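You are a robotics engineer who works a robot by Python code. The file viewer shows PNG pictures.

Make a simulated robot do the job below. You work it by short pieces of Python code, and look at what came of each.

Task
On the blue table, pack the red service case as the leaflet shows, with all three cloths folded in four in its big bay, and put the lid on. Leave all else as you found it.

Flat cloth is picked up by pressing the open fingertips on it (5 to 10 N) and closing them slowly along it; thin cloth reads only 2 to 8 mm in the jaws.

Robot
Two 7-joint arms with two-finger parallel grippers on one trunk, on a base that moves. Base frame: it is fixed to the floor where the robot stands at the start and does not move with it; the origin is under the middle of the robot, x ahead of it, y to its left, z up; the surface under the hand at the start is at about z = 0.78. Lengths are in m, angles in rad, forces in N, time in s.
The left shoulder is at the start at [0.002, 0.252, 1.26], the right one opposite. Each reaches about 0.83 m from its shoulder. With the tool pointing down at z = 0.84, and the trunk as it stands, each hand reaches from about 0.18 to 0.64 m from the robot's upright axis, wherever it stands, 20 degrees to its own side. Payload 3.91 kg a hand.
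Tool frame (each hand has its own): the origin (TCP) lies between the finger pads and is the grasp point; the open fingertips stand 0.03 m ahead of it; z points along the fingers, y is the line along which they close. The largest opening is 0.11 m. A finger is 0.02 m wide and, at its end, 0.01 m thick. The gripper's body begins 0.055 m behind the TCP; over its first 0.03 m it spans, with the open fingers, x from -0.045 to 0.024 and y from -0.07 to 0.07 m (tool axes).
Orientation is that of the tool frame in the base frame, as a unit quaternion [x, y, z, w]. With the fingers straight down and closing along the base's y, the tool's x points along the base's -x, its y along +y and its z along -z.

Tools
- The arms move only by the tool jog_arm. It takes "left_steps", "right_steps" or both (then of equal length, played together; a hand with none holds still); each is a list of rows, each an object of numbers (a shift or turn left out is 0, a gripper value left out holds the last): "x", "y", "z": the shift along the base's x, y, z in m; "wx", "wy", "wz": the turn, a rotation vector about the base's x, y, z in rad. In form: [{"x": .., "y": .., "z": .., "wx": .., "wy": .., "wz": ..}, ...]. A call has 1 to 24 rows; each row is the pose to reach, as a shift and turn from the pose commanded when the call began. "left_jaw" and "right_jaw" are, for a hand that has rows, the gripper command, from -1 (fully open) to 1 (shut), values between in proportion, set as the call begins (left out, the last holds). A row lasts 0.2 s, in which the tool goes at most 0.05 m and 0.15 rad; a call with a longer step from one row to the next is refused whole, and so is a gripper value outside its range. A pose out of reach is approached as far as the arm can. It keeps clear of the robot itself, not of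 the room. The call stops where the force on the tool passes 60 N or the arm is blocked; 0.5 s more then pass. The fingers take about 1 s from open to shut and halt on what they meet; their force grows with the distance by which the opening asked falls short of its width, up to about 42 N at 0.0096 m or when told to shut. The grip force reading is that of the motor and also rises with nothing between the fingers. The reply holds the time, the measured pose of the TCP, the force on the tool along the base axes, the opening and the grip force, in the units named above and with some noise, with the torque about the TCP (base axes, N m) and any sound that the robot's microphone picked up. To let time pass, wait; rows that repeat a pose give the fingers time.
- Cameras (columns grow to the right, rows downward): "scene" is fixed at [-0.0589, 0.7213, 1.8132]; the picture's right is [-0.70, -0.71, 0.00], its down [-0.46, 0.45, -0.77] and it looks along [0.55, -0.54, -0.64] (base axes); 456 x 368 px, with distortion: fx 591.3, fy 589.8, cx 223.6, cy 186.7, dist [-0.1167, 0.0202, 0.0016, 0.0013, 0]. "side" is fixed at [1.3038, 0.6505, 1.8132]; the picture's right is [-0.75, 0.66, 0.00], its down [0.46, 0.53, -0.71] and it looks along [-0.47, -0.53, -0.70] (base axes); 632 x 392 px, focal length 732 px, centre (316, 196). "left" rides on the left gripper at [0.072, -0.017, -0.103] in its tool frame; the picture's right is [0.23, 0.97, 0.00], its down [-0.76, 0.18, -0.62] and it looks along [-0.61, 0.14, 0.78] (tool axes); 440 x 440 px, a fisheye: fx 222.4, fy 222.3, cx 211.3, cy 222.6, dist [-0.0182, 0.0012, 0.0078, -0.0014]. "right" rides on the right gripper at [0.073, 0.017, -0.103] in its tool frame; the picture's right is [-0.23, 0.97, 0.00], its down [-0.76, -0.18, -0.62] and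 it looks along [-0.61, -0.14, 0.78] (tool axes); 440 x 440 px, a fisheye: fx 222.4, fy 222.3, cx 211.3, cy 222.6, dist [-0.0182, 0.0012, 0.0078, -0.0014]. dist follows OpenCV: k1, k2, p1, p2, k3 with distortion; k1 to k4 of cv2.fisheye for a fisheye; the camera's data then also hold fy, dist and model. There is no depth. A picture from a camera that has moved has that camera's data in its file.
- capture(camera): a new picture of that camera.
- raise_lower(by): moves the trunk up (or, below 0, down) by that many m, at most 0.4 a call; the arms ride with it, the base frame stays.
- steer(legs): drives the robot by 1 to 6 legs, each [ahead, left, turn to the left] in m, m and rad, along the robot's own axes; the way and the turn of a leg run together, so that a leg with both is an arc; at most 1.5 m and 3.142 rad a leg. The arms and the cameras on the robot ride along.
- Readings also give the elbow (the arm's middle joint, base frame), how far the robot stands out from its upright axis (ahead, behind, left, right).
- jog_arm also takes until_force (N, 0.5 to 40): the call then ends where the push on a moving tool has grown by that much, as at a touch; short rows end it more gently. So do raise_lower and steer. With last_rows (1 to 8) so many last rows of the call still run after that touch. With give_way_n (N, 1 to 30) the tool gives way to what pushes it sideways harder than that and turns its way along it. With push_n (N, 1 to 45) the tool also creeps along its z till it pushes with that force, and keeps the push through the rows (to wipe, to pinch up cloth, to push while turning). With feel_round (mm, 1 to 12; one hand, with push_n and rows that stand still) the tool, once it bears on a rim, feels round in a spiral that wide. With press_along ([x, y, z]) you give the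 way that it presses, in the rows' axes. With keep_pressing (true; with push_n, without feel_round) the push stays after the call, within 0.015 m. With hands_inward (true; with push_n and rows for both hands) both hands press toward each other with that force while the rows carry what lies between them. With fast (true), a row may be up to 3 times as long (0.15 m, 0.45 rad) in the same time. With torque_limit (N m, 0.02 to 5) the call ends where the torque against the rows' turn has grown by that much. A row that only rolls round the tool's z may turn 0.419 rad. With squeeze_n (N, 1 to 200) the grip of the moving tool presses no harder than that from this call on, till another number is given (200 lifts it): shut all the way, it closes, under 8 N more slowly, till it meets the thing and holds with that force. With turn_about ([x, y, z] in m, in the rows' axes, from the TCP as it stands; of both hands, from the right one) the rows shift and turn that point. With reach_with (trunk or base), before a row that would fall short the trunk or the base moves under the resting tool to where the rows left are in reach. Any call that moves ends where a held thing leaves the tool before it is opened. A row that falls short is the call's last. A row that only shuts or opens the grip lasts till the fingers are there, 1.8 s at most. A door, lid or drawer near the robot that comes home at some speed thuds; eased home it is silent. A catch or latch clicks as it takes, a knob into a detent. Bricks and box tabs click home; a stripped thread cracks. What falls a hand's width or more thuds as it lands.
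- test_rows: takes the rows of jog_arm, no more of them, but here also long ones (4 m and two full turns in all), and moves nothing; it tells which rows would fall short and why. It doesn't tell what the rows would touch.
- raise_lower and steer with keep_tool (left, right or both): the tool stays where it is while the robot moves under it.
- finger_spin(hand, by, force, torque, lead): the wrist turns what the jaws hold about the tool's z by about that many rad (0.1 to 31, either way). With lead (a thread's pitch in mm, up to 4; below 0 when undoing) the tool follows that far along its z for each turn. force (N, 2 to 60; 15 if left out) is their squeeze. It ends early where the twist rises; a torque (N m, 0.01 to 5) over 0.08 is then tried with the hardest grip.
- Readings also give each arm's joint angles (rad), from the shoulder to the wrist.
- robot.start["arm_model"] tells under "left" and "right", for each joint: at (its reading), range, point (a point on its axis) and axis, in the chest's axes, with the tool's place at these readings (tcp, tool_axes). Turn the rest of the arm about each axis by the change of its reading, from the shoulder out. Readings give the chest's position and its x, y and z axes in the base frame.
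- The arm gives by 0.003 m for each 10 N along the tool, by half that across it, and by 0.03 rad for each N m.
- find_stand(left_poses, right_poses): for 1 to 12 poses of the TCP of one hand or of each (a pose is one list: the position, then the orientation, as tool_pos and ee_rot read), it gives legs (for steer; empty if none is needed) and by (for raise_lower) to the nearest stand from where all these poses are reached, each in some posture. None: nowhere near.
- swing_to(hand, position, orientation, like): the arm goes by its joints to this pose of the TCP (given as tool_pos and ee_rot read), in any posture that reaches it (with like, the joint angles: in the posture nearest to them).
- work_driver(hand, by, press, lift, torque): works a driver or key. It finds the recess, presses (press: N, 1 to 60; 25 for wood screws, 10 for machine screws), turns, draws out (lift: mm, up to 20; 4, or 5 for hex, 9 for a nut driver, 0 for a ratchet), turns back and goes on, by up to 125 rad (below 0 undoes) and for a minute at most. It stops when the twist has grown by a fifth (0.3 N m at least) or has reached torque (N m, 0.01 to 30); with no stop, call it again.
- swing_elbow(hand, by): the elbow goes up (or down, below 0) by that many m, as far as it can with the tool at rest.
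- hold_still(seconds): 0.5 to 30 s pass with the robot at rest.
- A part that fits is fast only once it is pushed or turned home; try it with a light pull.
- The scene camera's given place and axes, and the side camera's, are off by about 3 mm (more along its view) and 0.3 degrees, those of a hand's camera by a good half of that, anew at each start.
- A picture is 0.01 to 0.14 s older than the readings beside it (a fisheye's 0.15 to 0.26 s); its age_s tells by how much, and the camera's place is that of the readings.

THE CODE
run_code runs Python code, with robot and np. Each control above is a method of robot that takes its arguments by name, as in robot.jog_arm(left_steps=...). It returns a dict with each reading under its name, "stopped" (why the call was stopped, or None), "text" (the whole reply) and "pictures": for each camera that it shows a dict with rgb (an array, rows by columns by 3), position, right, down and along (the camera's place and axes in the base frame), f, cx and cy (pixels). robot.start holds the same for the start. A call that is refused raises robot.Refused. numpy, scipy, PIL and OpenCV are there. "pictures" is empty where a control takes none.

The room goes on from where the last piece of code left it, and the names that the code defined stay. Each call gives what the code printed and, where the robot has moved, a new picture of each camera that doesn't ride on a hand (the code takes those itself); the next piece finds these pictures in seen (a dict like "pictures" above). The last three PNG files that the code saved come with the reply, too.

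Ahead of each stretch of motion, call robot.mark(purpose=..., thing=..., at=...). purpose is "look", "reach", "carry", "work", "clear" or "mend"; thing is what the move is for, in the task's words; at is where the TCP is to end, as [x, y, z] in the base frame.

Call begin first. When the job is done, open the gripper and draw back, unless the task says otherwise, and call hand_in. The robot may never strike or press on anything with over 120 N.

Request:
begin()

```text
The code runs in /workdir/runs/start0.
clock: 0.0
left_tool_pos: [0.4254, 0.2174, 1.0221]
left_ee_rot: [0.002, 1.0, -0.001, -0.004]
left_force: [0.0, 0.0, 0.0]
left_torque: [0.0, 0.0, 0.0]
left_gripper_width: 0.11
left_gripper_force: 0.0
left_joint angles: [1.532, 0.806, -1.513, 1.869, 1.459, -1.553, 1.058]
left_elbow: [0.252, 0.4709, 1.2221]
right_tool_pos: [0.4423, -0.2037, 0.902]
right_ee_rot: [0.004, 1.0, 0.001, -0.003]
right_force: [0.0, 0.0, 0.0]
right_torque: [0.0, 0.0, 0.0]
right_gripper_width: 0.11
right_gripper_force: 0.1
right_joint angles: [0.614, 0.267, -0.429, 1.669, 0.473, -2.005, 0.497]
right_elbow: [0.1801, -0.3281, 0.988]
trunk travel left (down, up): [-0.514, 0.0]
robot x, y, heading: [0.0021, -0.0008, 0.0]
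stands out: [0.49, 0.28, 0.54, 0.4]
chest position: [-0.0175, 0.0, 1.2626]
chest axes: [[0.9929, 0.0, -0.1193], [0.0, 1.0, 0.0], [0.1193, 0.0, 0.9929]]
at 0 s; pictures: scene, side
```

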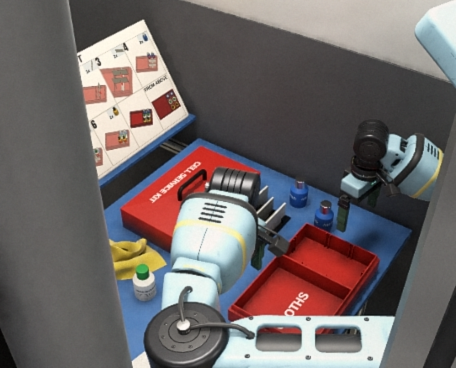

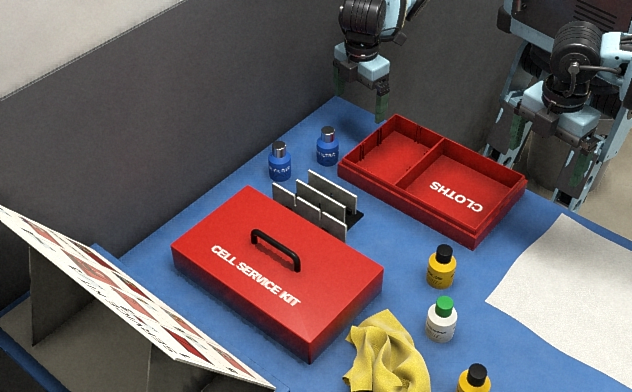

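```python
import numpy as np, cv2
from PIL import Image
print(robot.start.keys())
print(robot.start['text'])
print(robot.start['arm_model'])
P={}
for c in ['scene','side','left','right']:
    r=robot.capture(camera=c)
    p=r['pictures'][c]; P[c]=p
    print(c,{k:v for k,v in p.items() if k!='rgb'})
def save(name,rgb,s=2):
    im=Image.fromarray(rgb); im=im.resize((int(im.width*s),int(im.height*s)),Image.LANCZOS); im.save(name)
save('scene.png',P['scene']['rgb'],3)
save('left.png',P['left']['rgb'],2.5)
save('right.png',P['right']['rgb'],2.5)
```

```text
dict_keys(['stopped', 'text', 'clock', 'left_tool_pos', 'left_ee_rot', 'left_force', 'left_torque', 'left_gripper_width', 'left_gripper_force', 'left_joint angles', 'left_elbow', 'right_tool_pos', 'right_ee_rot', 'right_force', 'right_torque', 'right_gripper_width', 'right_gripper_force', 'right_joint angles', 'right_elbow', 'trunk travel left (down, up)', 'robot x, y, heading', 'stands out', 'chest position', 'chest axes', 'pictures', 'arm_model'])
clock: 0.0
left_tool_pos: [0.4254, 0.2174, 1.0221]
left_ee_rot: [0.002, 1.0, -0.001, -0.004]
left_force: [0.0, 0.0, 0.0]
left_torque: [0.0, 0.0, 0.0]
left_gripper_width: 0.11
left_gripper_force: 0.0
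left_joint angles: [1.532, 0.806, -1.513, 1.869, 1.459, -1.553, 1.058]
left_elbow: [0.252, 0.4709, 1.2221]
right_tool_pos: [0.4423, -0.2037, 0.902]
right_ee_rot: [0.004, 1.0, 0.001, -0.003]
right_force: [0.0, 0.0, 0.0]
right_torque: [0.0, 0.0, 0.0]
right_gripper_width: 0.11
right_gripper_force: 0.1
right_joint angles: [0.614, 0.267, -0.429, 1.669, 0.473, -2.005, 0.497]
right_elbow: [0.1801, -0.3281, 0.988]
trunk travel left (down, up): [-0.514, 0.0]
robot x, y, heading: [0.0021, -0.0008, 0.0]
stands out: [0.49, 0.28, 0.54, 0.4]
chest position: [-0.0175, 0.0, 1.2626]
chest axes: [[0.9929, 0.0, -0.1193], [0.0, 1.0, 0.0], [0.1193, 0.0, 0.9929]]
{'left': {'at': [1.53327, 0.80582, -1.51303, 1.8696, 1.45875, -1.55317, 1.05802], 'range': [[-1.15192, 2.96706], [-0.40143, 2.56563], [-2.56563, 2.56563], [0.03491, 2.51327], [-2.86234, 2.86234], [-2.00713, 2.00713], [-3.00197, 3.00197]], 'point': [[0.02, 0.182, 0.0], [0.02, 0.252, 0.0], [0.0891, 0.324, -0.0026], [0.272, 0.4713, -0.0077], [0.346, 0.4001, -0.0046], [0.4475, 0.2177, 0.0031], [0.4536, 0.2177, -0.0515]], 'axis': [[0.0, -1.0, 0.0], [0.0376, 0.0, 0.9993], [-0.692, -0.7214, 0.026], [0.0041, -0.04, -0.9992], [-0.4862, 0.8731, -0.037], [-0.8679, -0.4873, -0.096], [-0.1104, 0.0009, 0.9939]], 'slides': [False, False, False, False, False, False, False], 'tcp': [0.4685, 0.2175, -0.1857], 'tool_axes': [[-0.9939, 0.0037, -0.1104], [0.0038, 1.0, -0.0005], [0.1104, -0.0009, -0.9939]]}, 'right': {'at': [0.61523, 0.26756, -0.42883, 1.66888, 0.47229, -2.00451, 0.4969], 'range': [[-1.15192, 2.96706], [-0.40143, 2.56563], [-2.56563, 2.56563], [0.03491, 2.51327], [-2.86234, 2.86234], [-2.00713, 2.00713], [-3.00197, 3.00197]], 'point': [[0.02, -0.182, 0.0], [0.02, -0.252, 0.0], [0.0756, -0.2784, -0.0786], [0.2294, -0.3279, -0.2491], [0.3219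, -0.2929, -0.2212], [0.4781, -0.2041, -0.1146], [0.4844, -0.204, -0.1693]], 'axis': [[0.0, -1.0, 0.0], [-0.8167, 0.0, -0.5771], [0.5565, -0.2644, -0.7876], [0.2009, -0.8771, 0.4363], [0.7478, 0.425, 0.5101], [0.4668, -0.8829, 0.0513], [0.1141, 0.0026, -0.9935]], 'slides': [False, False, False, False, False, False, False], 'tcp': [0.4998, -0.2036, -0.3034], 'tool_axes': [[-0.9934, 0.0081, -0.114], [0.0077, 1.0, 0.0035], [0.1141, 0.0026, -0.9935]]}}
scene {'position': array([-0.0589,  0.7213,  1.8132]), 'right': array([-0.7009, -0.7133,  0.    ]), 'down': array([-0.455 ,  0.447 , -0.7702]), 'along': array([ 0.5494, -0.5398, -0.6379]), 'f': 591.3, 'cx': 223.6, 'cy': 186.7, 'fy': 589.8, 'dist': array([-0.1167,  0.0202,  0.0016,  0.0013,  0.    ]), 'model': 'radial', 'age_s': 0.094}
side {'position': array([1.3038, 0.6505, 1.8132]), 'right': array([-0.7513,  0.6599,  0.    ]), 'down': array([ 0.464 ,  0.5283, -0.711 ]), 'along': array([-0.4692, -0.5342, -0.7031]), 'f': 731.5, 'cx': 316.0, 'cy': 196.0, 'age_s': 0.074}
left {'position': array([0.3535, 0.2018, 1.1259]), 'right': array([-0.223 ,  0.9748,  0.0013]), 'down': array([0.7684, 0.1749, 0.6156]), 'along': array([ 0.5999,  0.1383, -0.7881]), 'f': 222.4, 'cx': 211.3, 'cy': 222.6, 'fy': 222.3, 'dist': array([-0.0182,  0.0012,  0.0078, -0.0014]), 'model': 'fisheye', 'age_s': 0.197}
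right {'position': array([ 0.3704, -0.1863,  1.0063]), 'right': array([0.2357, 0.9719, 0.001 ]), 'down': array([ 0.7637, -0.1858,  0.6182]), 'along': array([ 0.601 , -0.1449, -0.786 ]), 'f': 222.4, 'cx': 211.3, 'cy': 222.6, 'fy': 222.3, 'dist': array([-0.0182,  0.0012,  0.0078, -0.0014]), 'model': 'fisheye', 'age_s': 0.176}
at 0 s; pictures: scene.png, left.png, right.png
```

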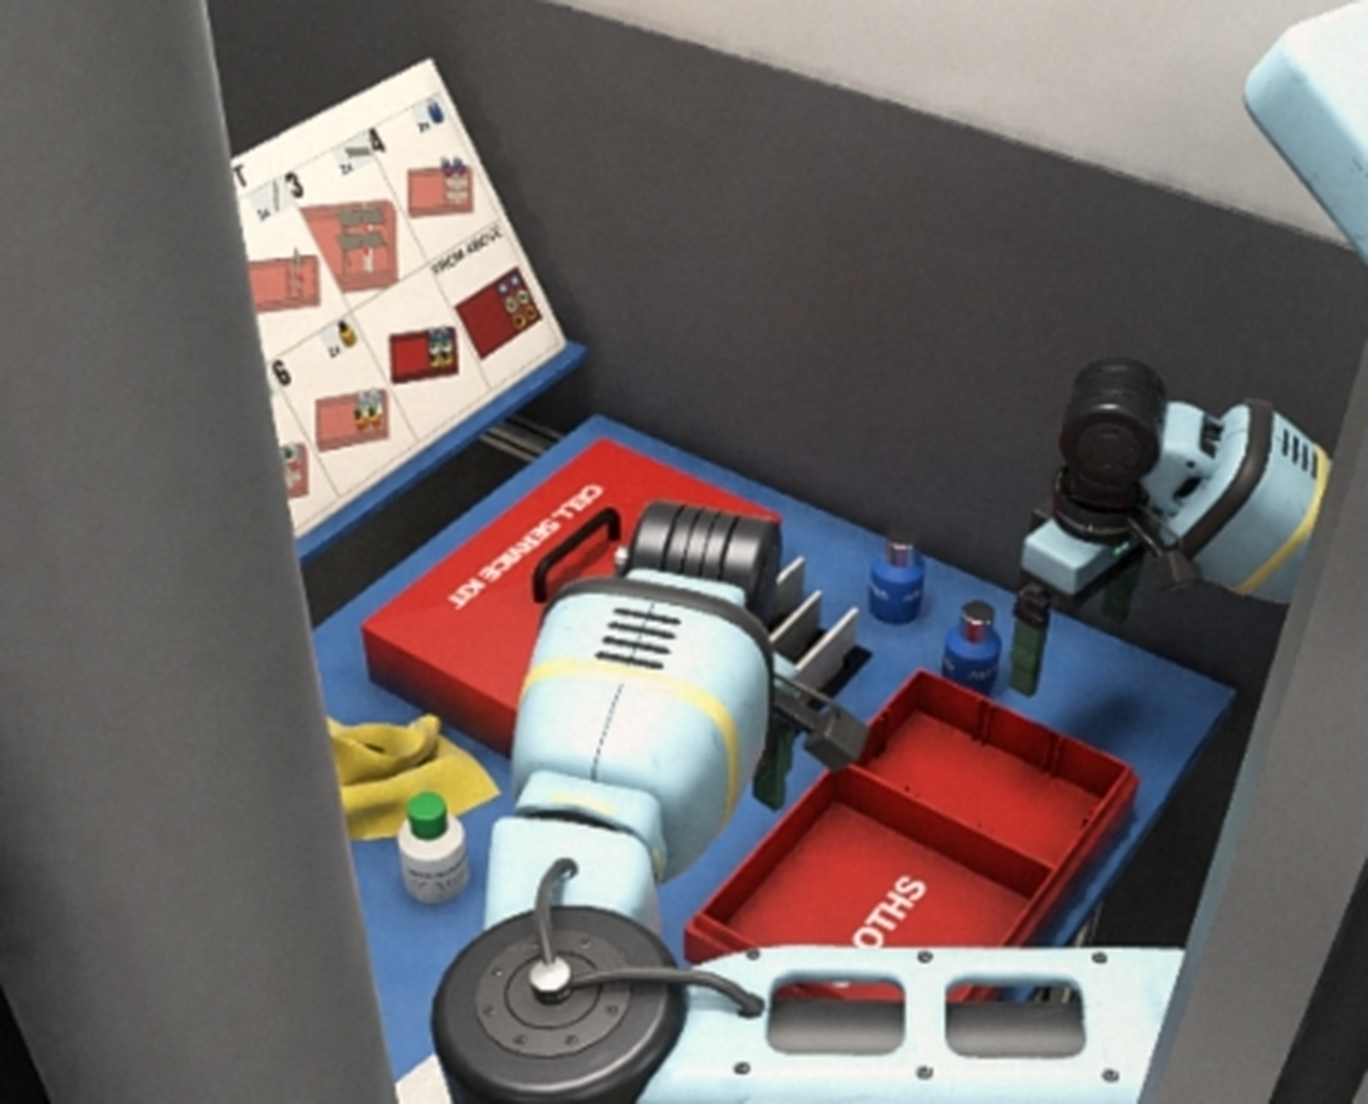

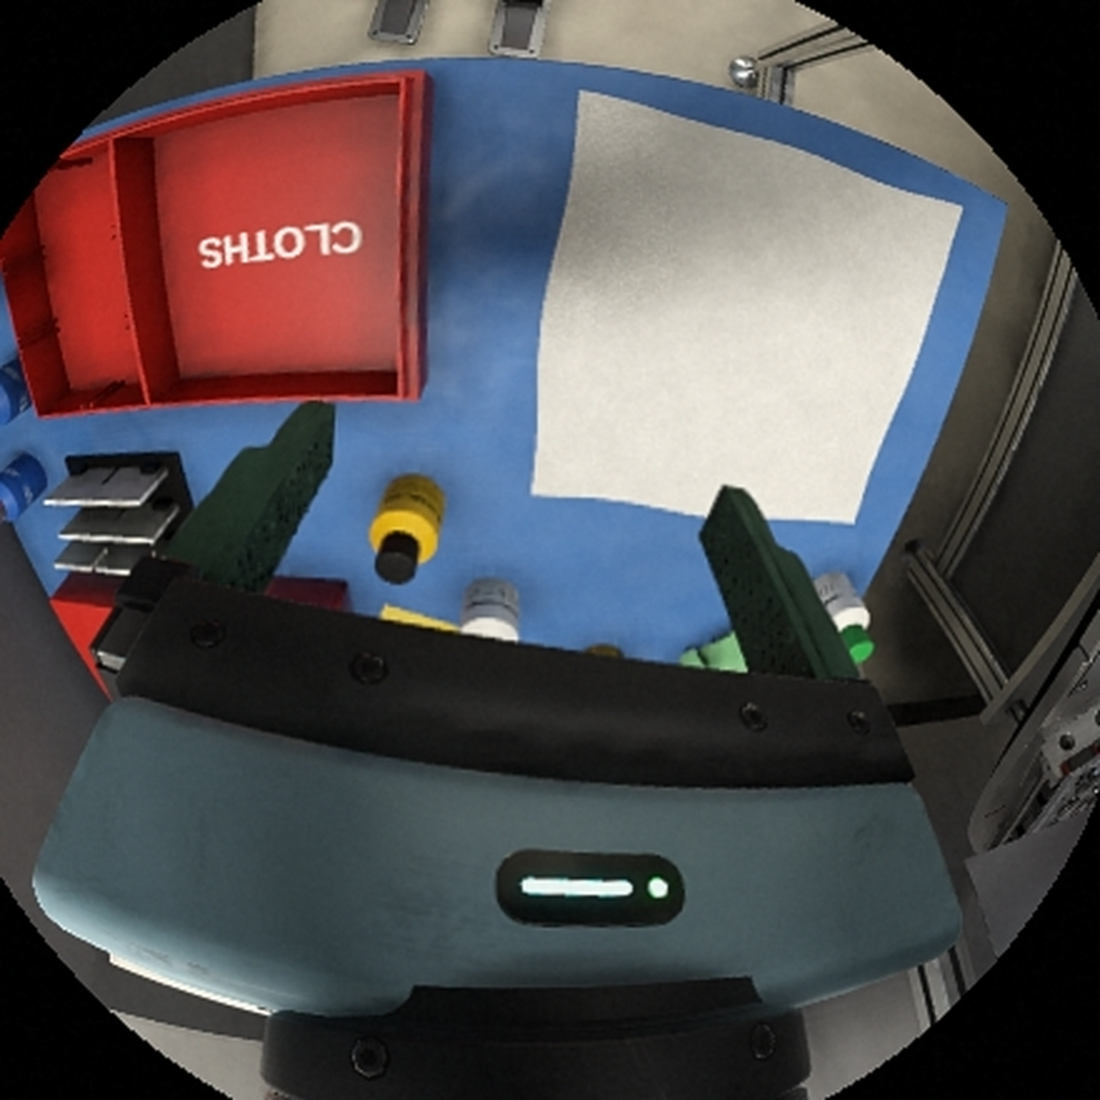

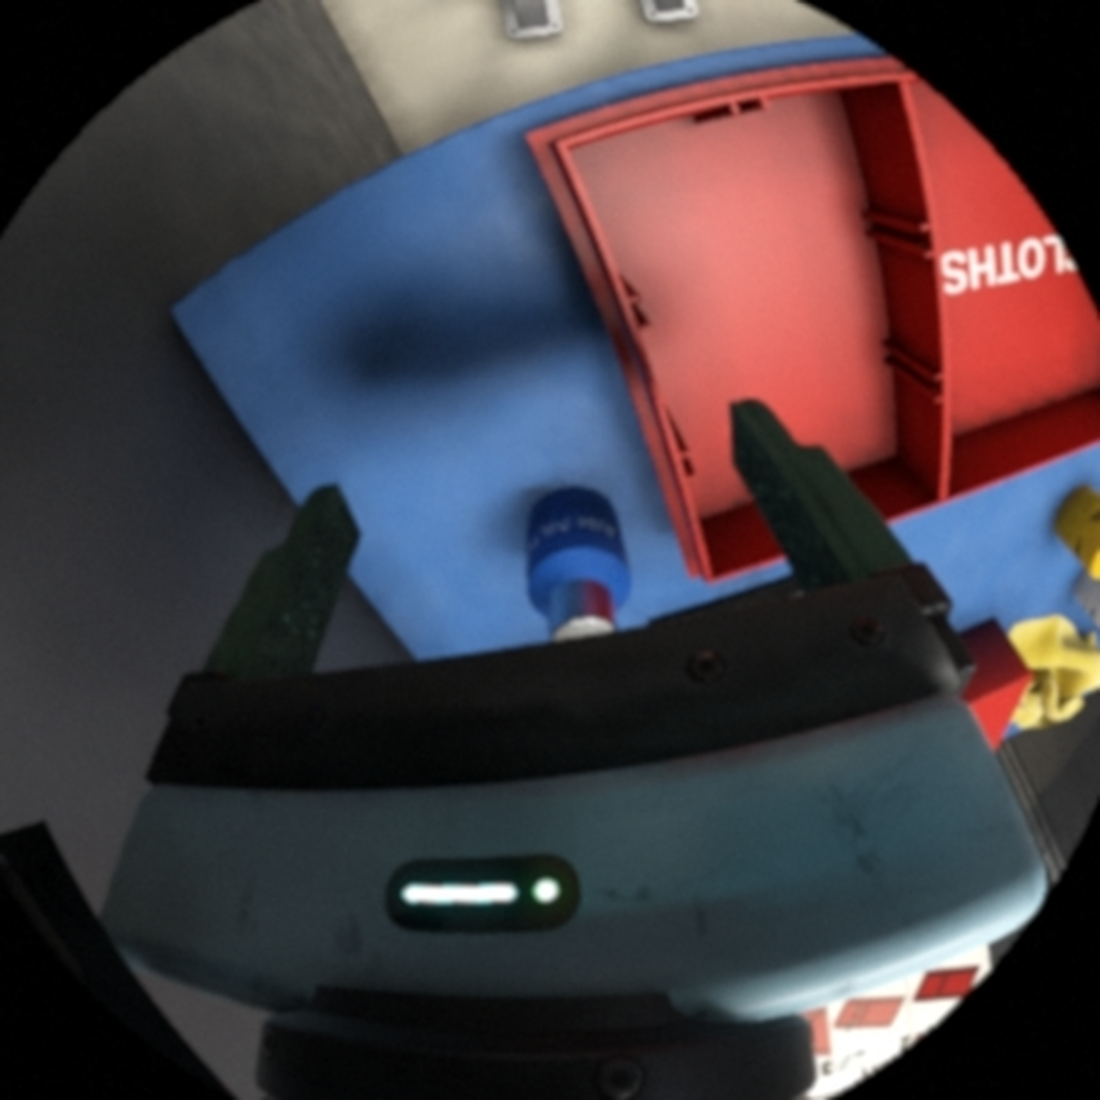

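```python
from scipy.spatial.transform import Rotation as Rot
def camR(p): return np.array([p['right'],p['down'],p['along']],float)
def proj(p,X):
    X=np.atleast_2d(np.array(X,float)); Xc=(X-p['position'])@camR(p).T
    fx=p['f']; fy=p.get('fy',fx); m=p.get('model',None)
    if m=='fisheye':
        r=np.hypot(Xc[:,0],Xc[:,1]); th=np.arctan2(r,Xc[:,2]); k=p['dist']
        td=th*(1+k[0]*th**2+k[1]*th**4+k[2]*th**6+k[3]*th**8)
        s=td/np.maximum(r,1e-9); x=Xc[:,0]*s; y=Xc[:,1]*s
    else:
        x=Xc[:,0]/Xc[:,2]; y=Xc[:,1]/Xc[:,2]
        if 'dist' in p:
            k1,k2,p1,p2,k3=p['dist']; r2=x*x+y*y; g=1+k1*r2+k2*r2**2+k3*r2**3
            x,y=x*g+2*p1*x*y+p2*(r2+2*x*x), y*g+p1*(r2+2*y*y)+2*p2*x*y
    return np.c_[fx*x+p['cx'],fy*y+p['cy']]
def ray(p,uv):
    uv=np.atleast_2d(np.array(uv,float)); fx=p['f']; fy=p.get('fy',fx); m=p.get('model',None)
    x=(uv[:,0]-p['cx'])/fx; y=(uv[:,1]-p['cy'])/fy
    if m=='fisheye':
        td=np.hypot(x,y); th=td.copy(); k=p['dist']
        for i in range(30): th=td/(1+k[0]*th**2+k[1]*th**4+k[2]*th**6+k[3]*th**8)
        s=np.sin(th)/np.maximum(td,1e-9); d=np.c_[x*s,y*s,np.cos(th)]
    else:
        if 'dist' in p:
            K=np.array([[fx,0,p['cx']],[0,fy,p['cy']],[0,0,1.]])
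            u=cv2.undistortPoints(uv.reshape(-1,1,2),K,np.array(p['dist'],float)).reshape(-1,2); x,y=u[:,0],u[:,1]
        d=np.c_[x,y,np.ones(len(x))]
    d=d@camR(p); return d/np.linalg.norm(d,axis=1)[:,None]
def onz(p,uv,z):
    d=ray(p,uv); t=(z-p['position'][2])/d[:,2]; return p['position']+d*t[:,None]
def tri(obs):
    A=np.zeros((3,3)); b=np.zeros(3)
    for p,uv in obs:
        d=ray(p,uv)[0]; M=np.eye(3)-np.outer(d,d); A+=M; b+=M@p['position']
    X=np.linalg.solve(A,b); return X,[np.round(proj(p,X)[0]-np.array(uv),1) for p,uv in obs]
def grab(c,n=4):
    ps=[robot.capture(camera=c)['pictures'][c] for i in range(n)]
    p=dict(ps[-1]); p['rgb']=np.mean([q['rgb'].astype(float) for q in ps],0).round().astype(np.uint8)
    for k in ['position','right','down','along']: p[k]=np.mean([np.array(q[k]) for q in ps],0)
    return p
def crop(name,p,x0,y0,x1,y1,s=6,grid=10,pts=None,gamma=1.0):
    rgb=p['rgb']
    M=np.array([[s,0,-s*x0],[0,s,-s*y0]],float)
    im=cv2.warpAffine(rgb,M,(int((x1-x0)*s),int((y1-y0)*s)),flags=cv2.INTER_CUBIC)
    if gamma!=1: im=(255*(im/255.)**gamma).astype(np.uint8)
    if grid:
        for x in range(int(np.ceil(x0/grid))*grid,int(x1),grid):
            X=int((x-x0)*s); cv2.line(im,(X,0),(X,8),(0,255,0),1); cv2.putText(im,str(x),(X-10,20),0,0.35,(0,255,0),1)
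        for y in range(int(np.ceil(y0/grid))*grid,int(y1),grid):
            Y=int((y-y0)*s); cv2.line(im,(0,Y),(8,Y),(0,255,0),1); cv2.putText(im,str(y),(10,Y+4),0,0.35,(0,255,0),1)
    if pts is not None:
        for u in proj(p,pts): cv2.drawMarker(im,(int(round((u[0]-x0)*s)),int(round((u[1]-y0)*s))),(0,255,255),0,9,1)
    if name: Image.fromarray(im).save(name)
    return im
def ortho(name,p,z,xr,yr,ppm=2000,grid=0.02,pts=None,gamma=1.0):
    # image: up = +x, left = +y
    W=int((yr[1]-yr[0])*ppm); H=int((xr[1]-xr[0])*ppm)
    yy=yr[1]-np.arange(W)/ppm; xx=xr[1]-np.arange(H)/ppm
    Y,X=np.meshgrid(yy,xx); uv=proj(p,np.c_[X.ravel(),Y.ravel(),np.full(X.size,z)]).astype(np.float32).reshape(H,W,2)
    im=cv2.remap(p['rgb'],uv[...,0],uv[...,1],cv2.INTER_CUBIC)
    if gamma!=1: im=(255*(im/255.)**gamma).astype(np.uint8)
    if grid:
        for y in np.arange(np.ceil(yr[0]/grid)*grid,yr[1],grid):
            u=int(round((yr[1]-y)*ppm)); cv2.line(im,(u,0),(u,8),(0,255,0),1); cv2.putText(im,'%.2f'%y,(u-14,20),0,0.35,(0,255,0),1)
        for x in np.arange(np.ceil(xr[0]/grid)*grid,xr[1],grid):
            v=int(round((xr[1]-x)*ppm)); cv2.line(im,(0,v),(8,v),(0,255,0),1); cv2.putText(im,'%.2f'%x,(10,v+4),0,0.35,(0,255,0),1)
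            for y in np.arange(np.ceil(yr[0]/grid)*grid,yr[1],grid):
                cv2.circle(im,(int(round((yr[1]-y)*ppm)),v),1,(0,255,0),-1)
    if pts is not None:
        for q in pts: cv2.drawMarker(im,(int(round((yr[1]-q[1])*ppm)),int(round((xr[1]-q[0])*ppm))),(0,255,255),0,9,1)
    if name: Image.fromarray(im).save(name)
    return im
S0={c:grab(c,8) for c in ['scene','side','left','right']}
crop('a.png',S0['scene'],70,10,200,190,7,0)
crop('b.png',S0['side'],150,90,550,392,3.5,20)
crop('c.png',S0['side'],250,105,420,250,8,10)
```

```text
at 0 s; pictures: a.png, b.png, c.png
```

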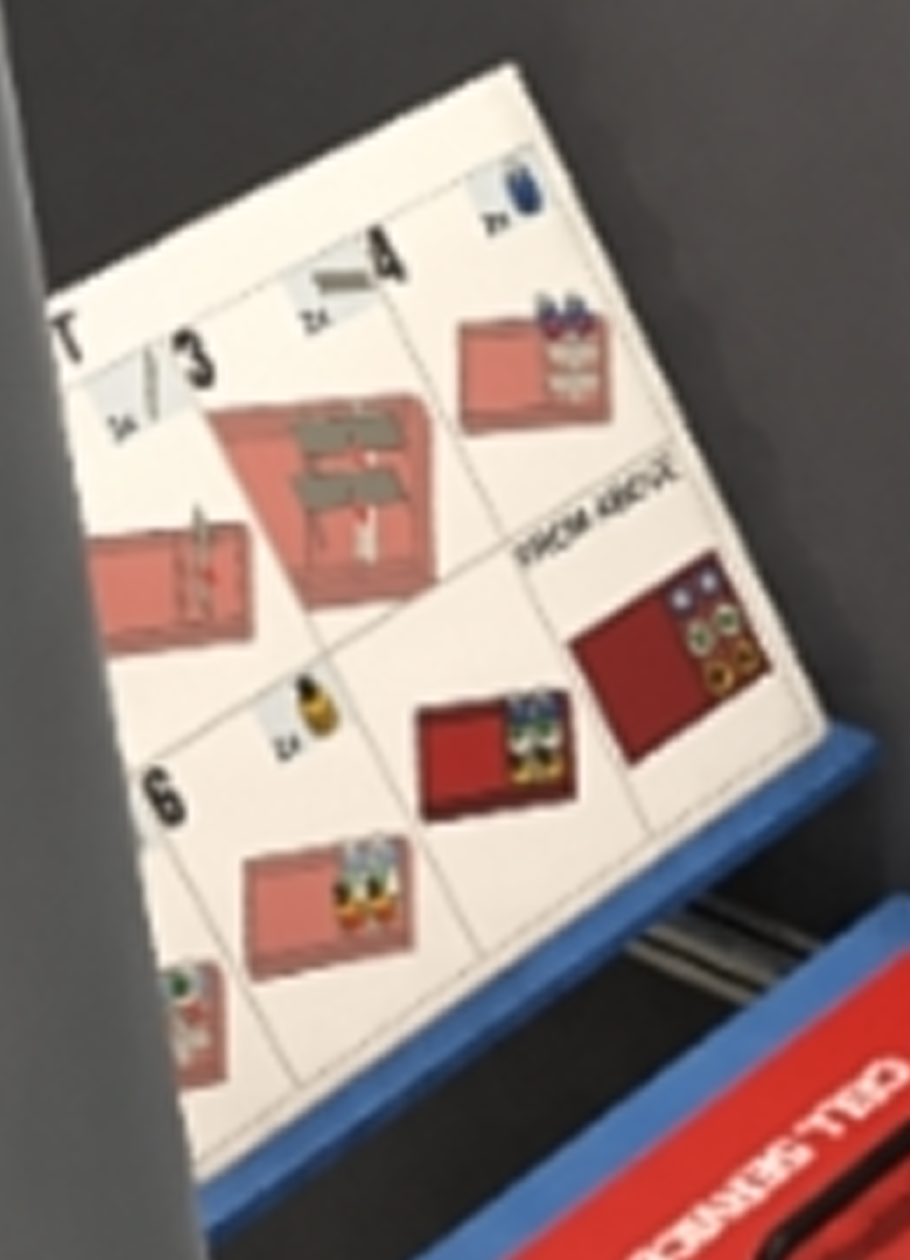

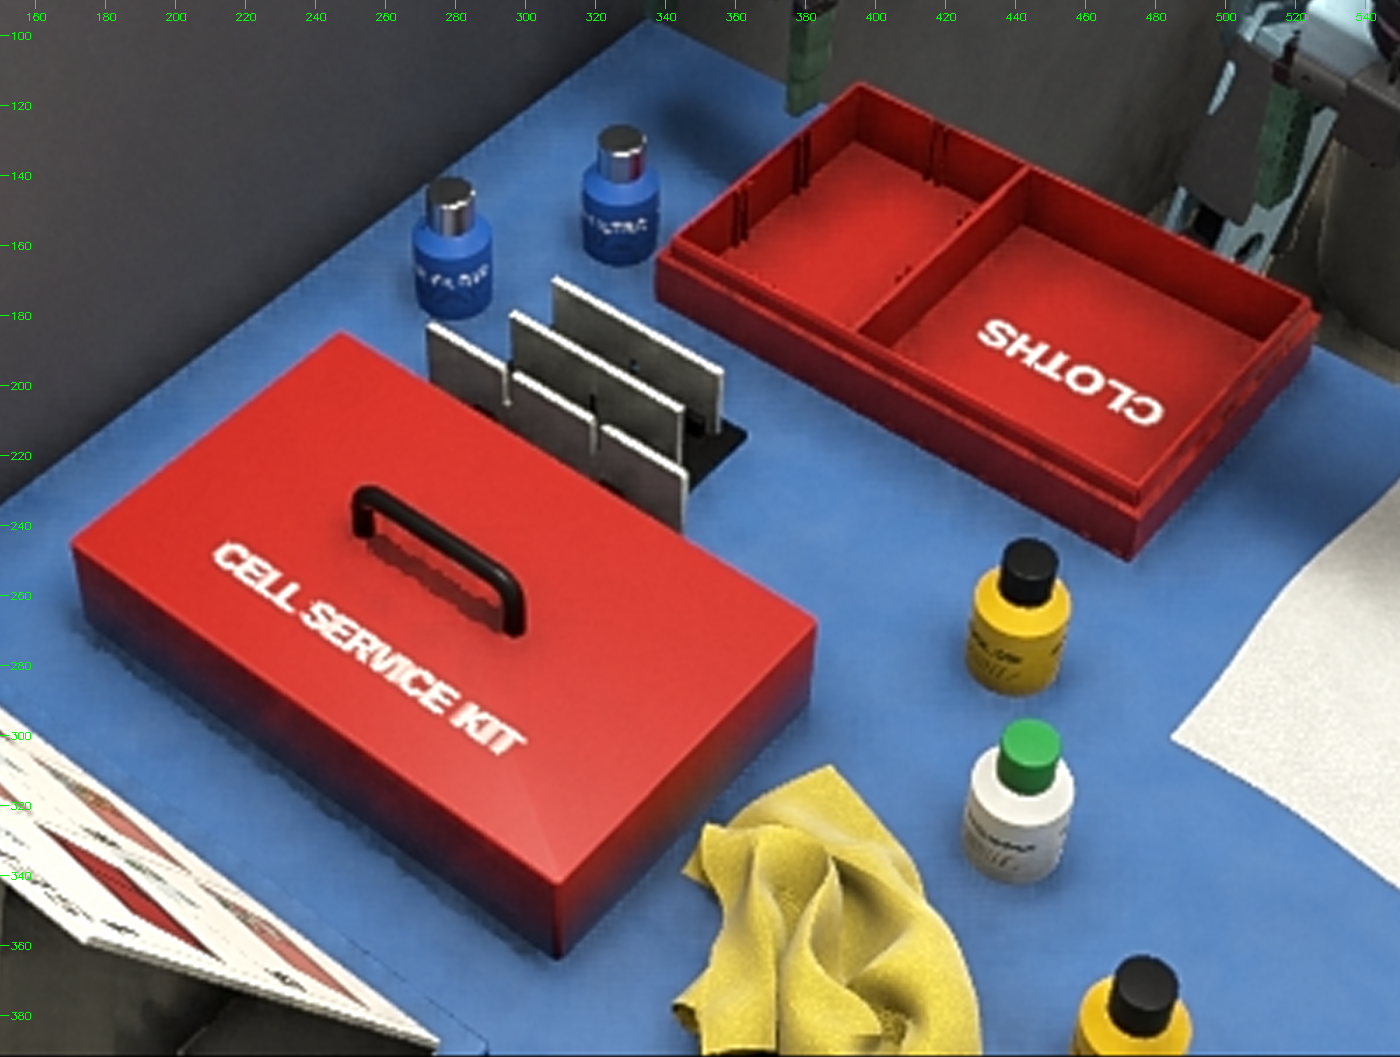

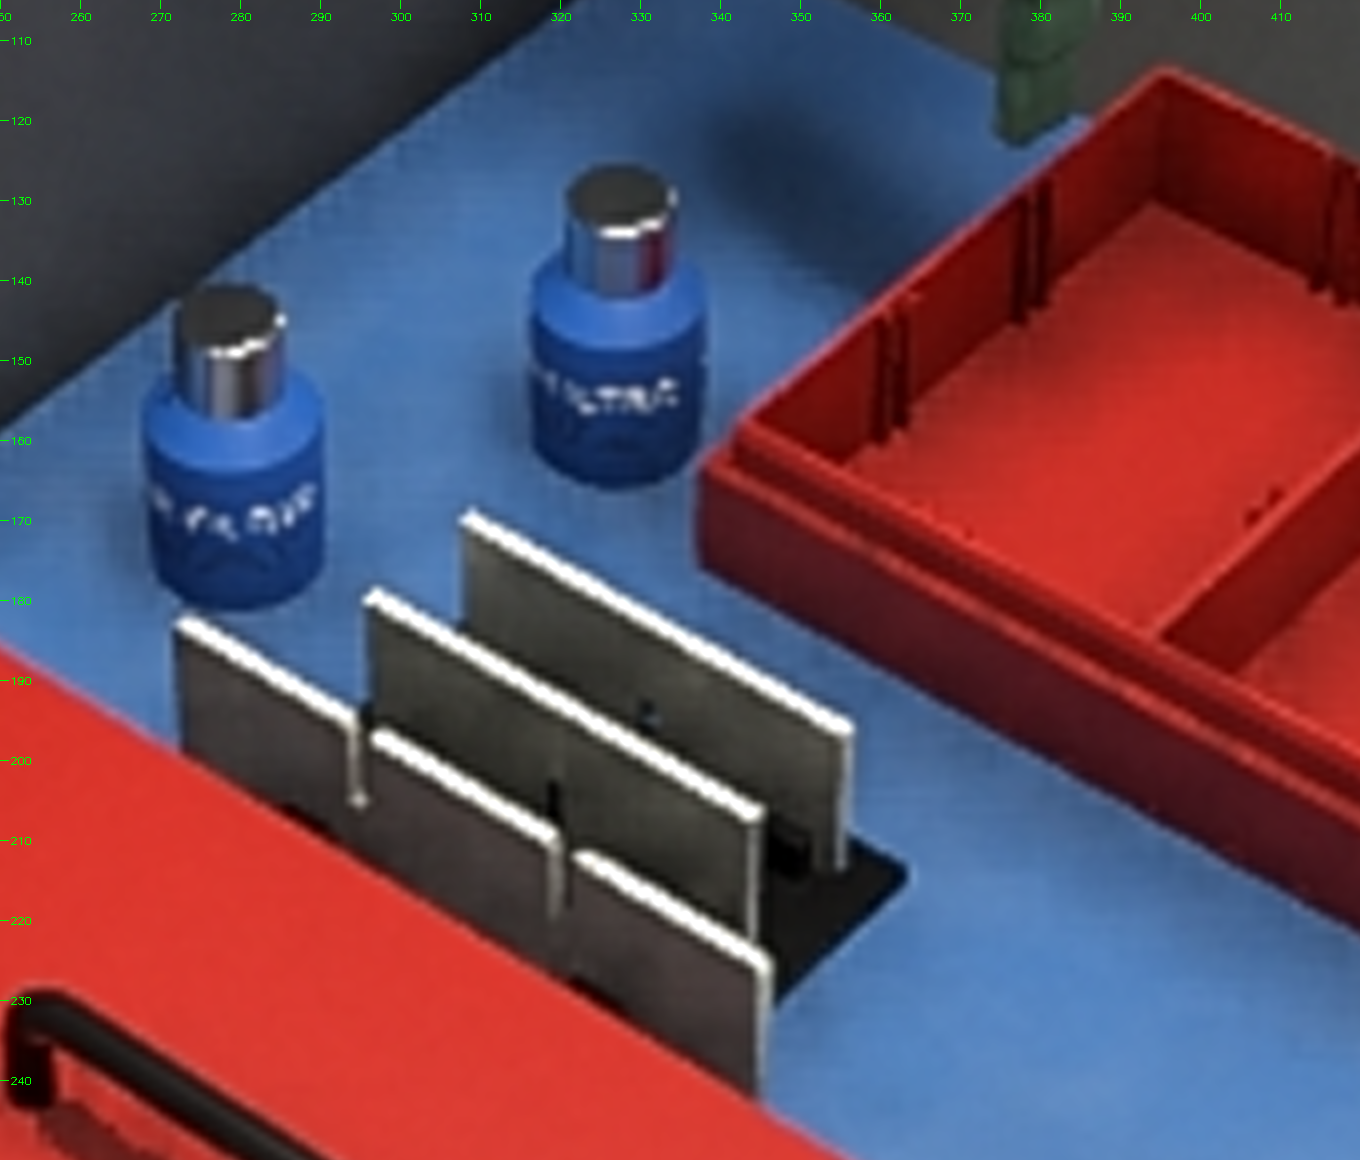

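```python
a=ortho('a.png',S0['side'],0.78,(0.15,1.05),(-0.45,0.75),1100,0.05)
b=ortho('b.png',S0['left'],0.78,(0.15,1.05),(-0.45,0.75),1100,0.05)
b=ortho('c.png',S0['scene'],0.78,(0.15,1.05),(-0.45,0.75),1100,0.05)
```

```text
at 0 s; pictures: a.png, b.png, c.png
```

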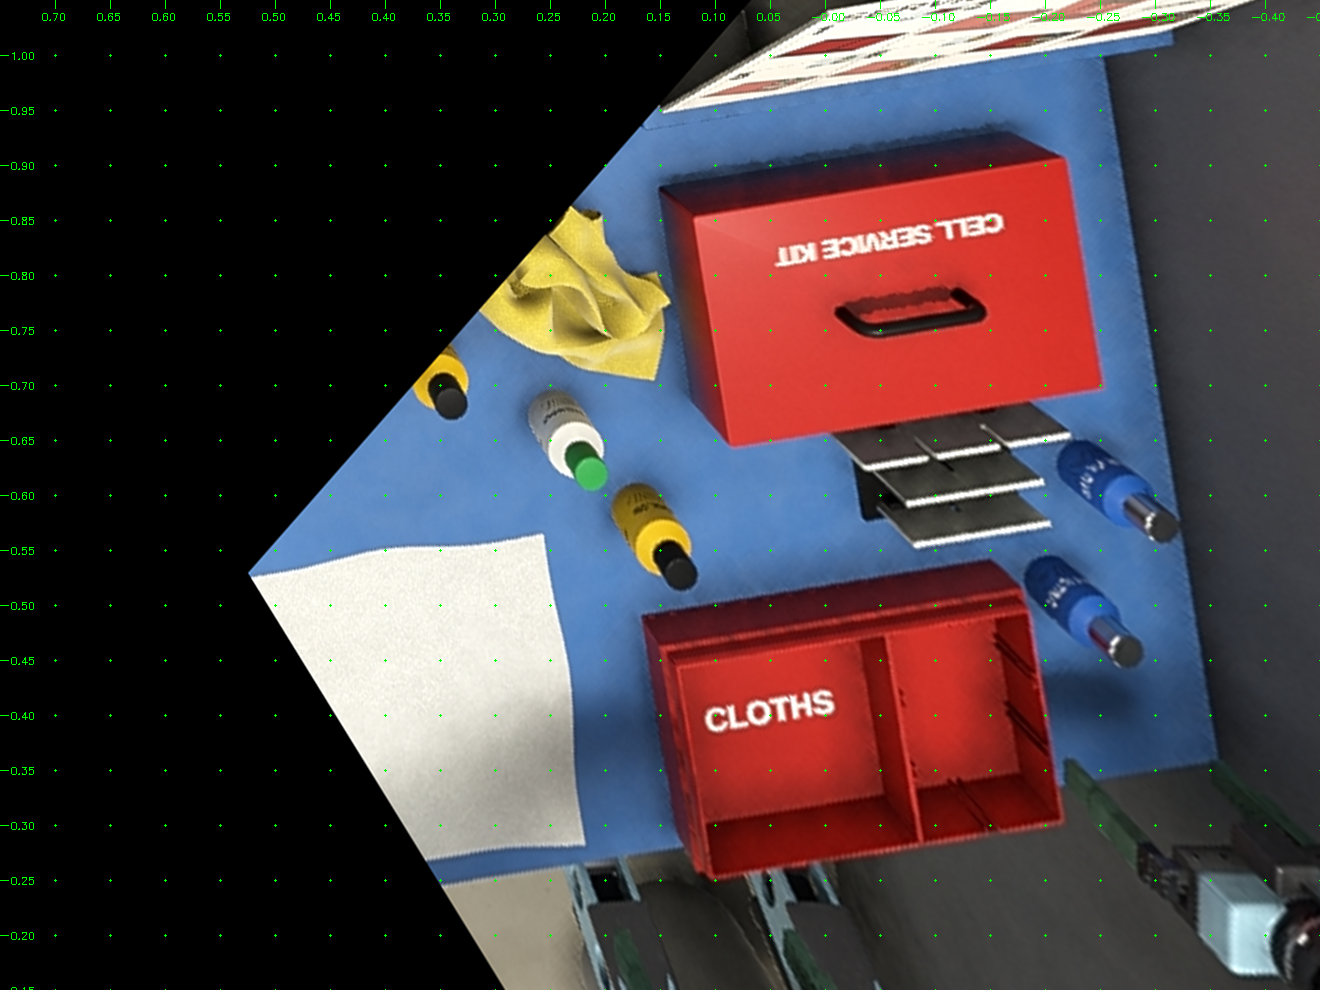

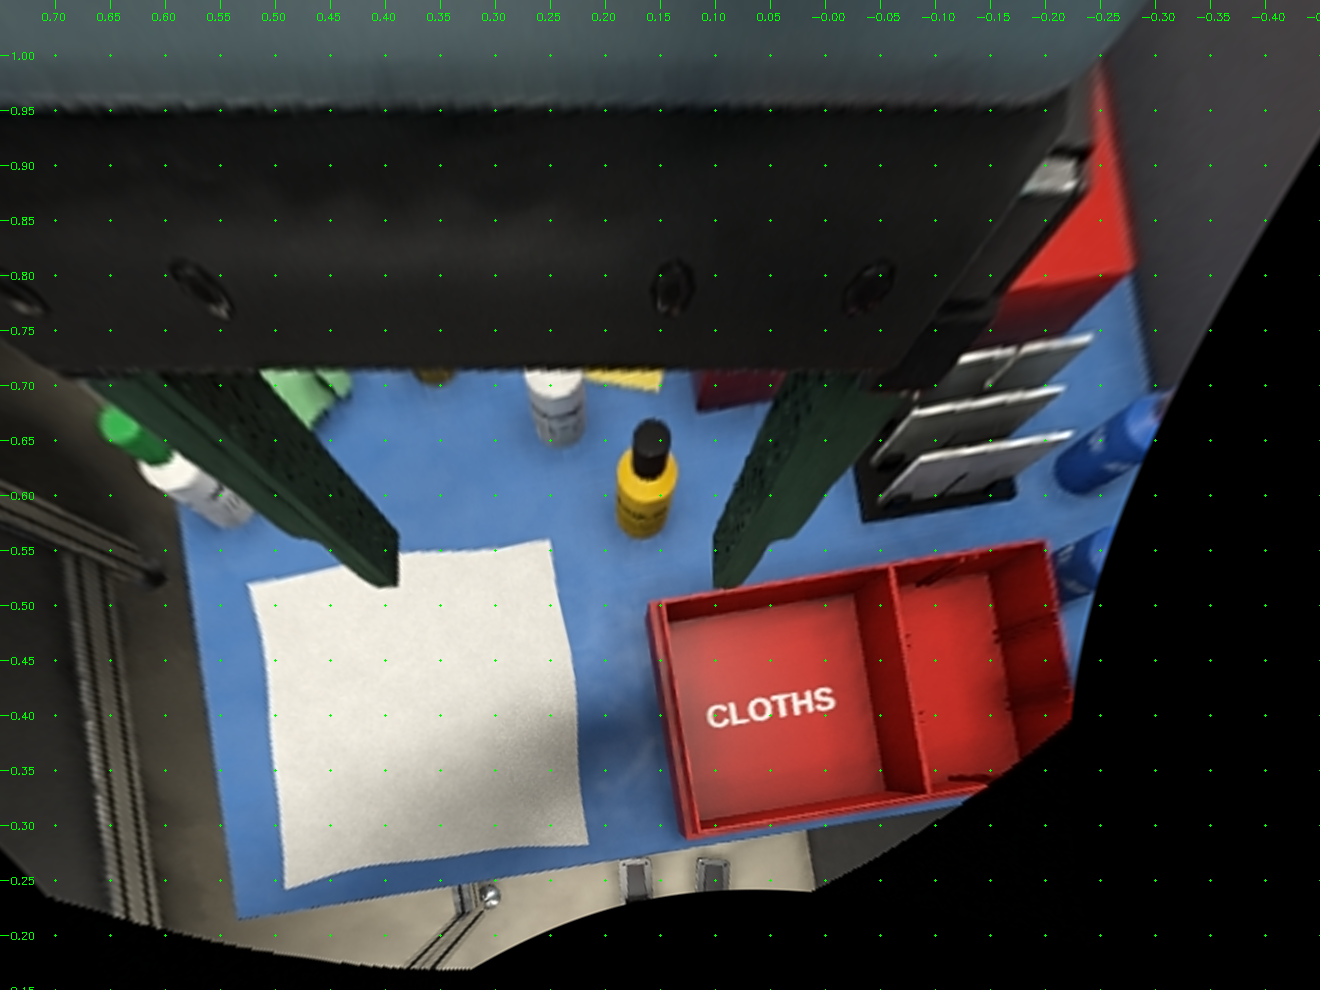

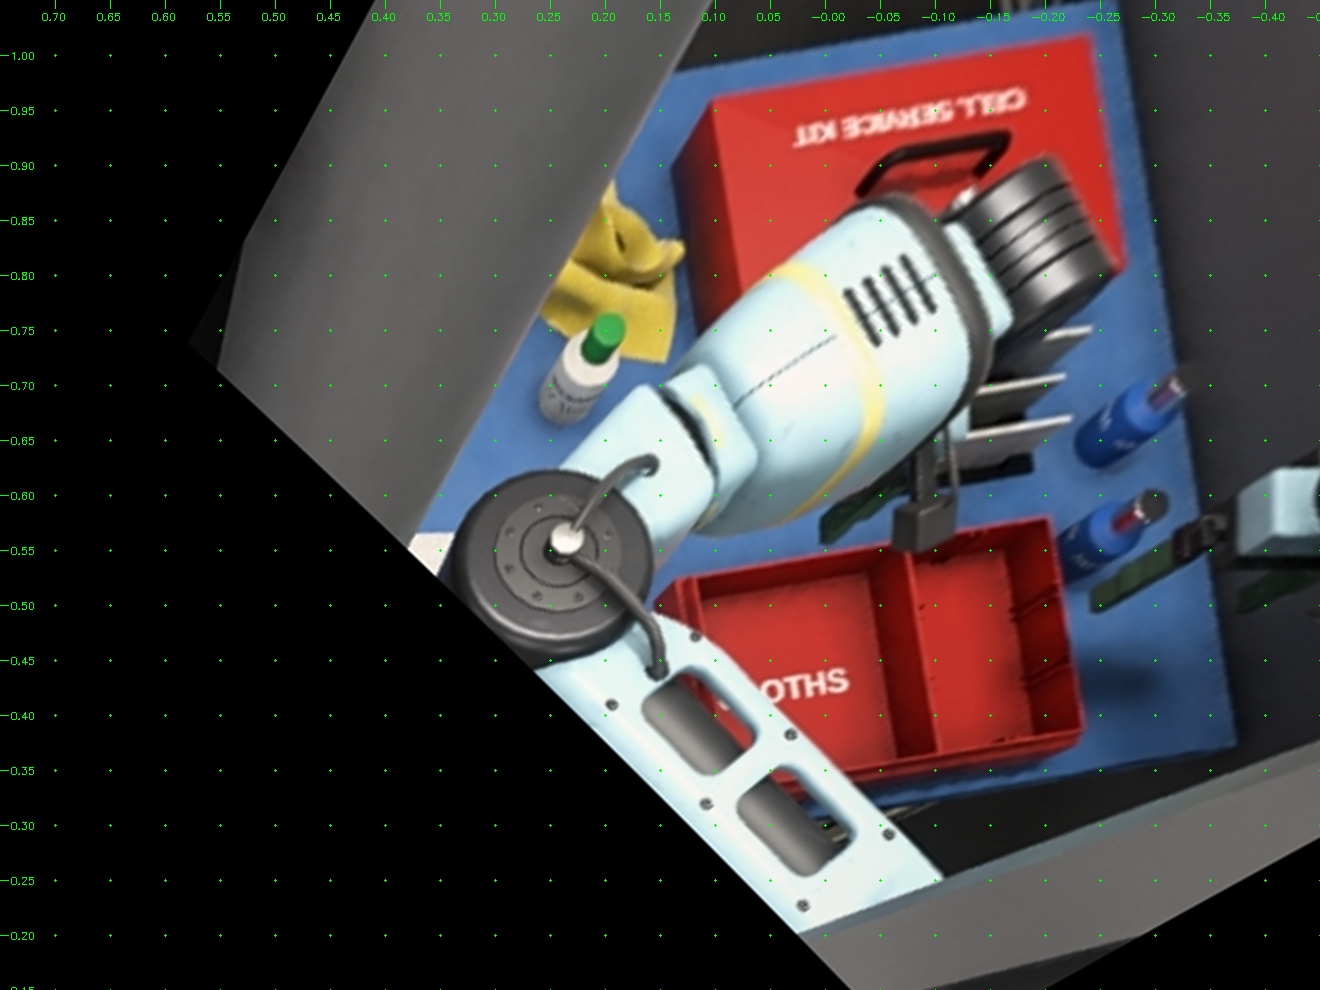

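```python
crop('a.png',S0['right'],0,0,440,300,3,20,gamma=0.7)
crop('b.png',S0['left'],0,0,440,300,3,20,gamma=0.8)
crop('c.png',S0['scene'],0,0,456,368,3,20,gamma=0.7)
```

```text
at 0 s; pictures: a.png, b.png, c.png
```

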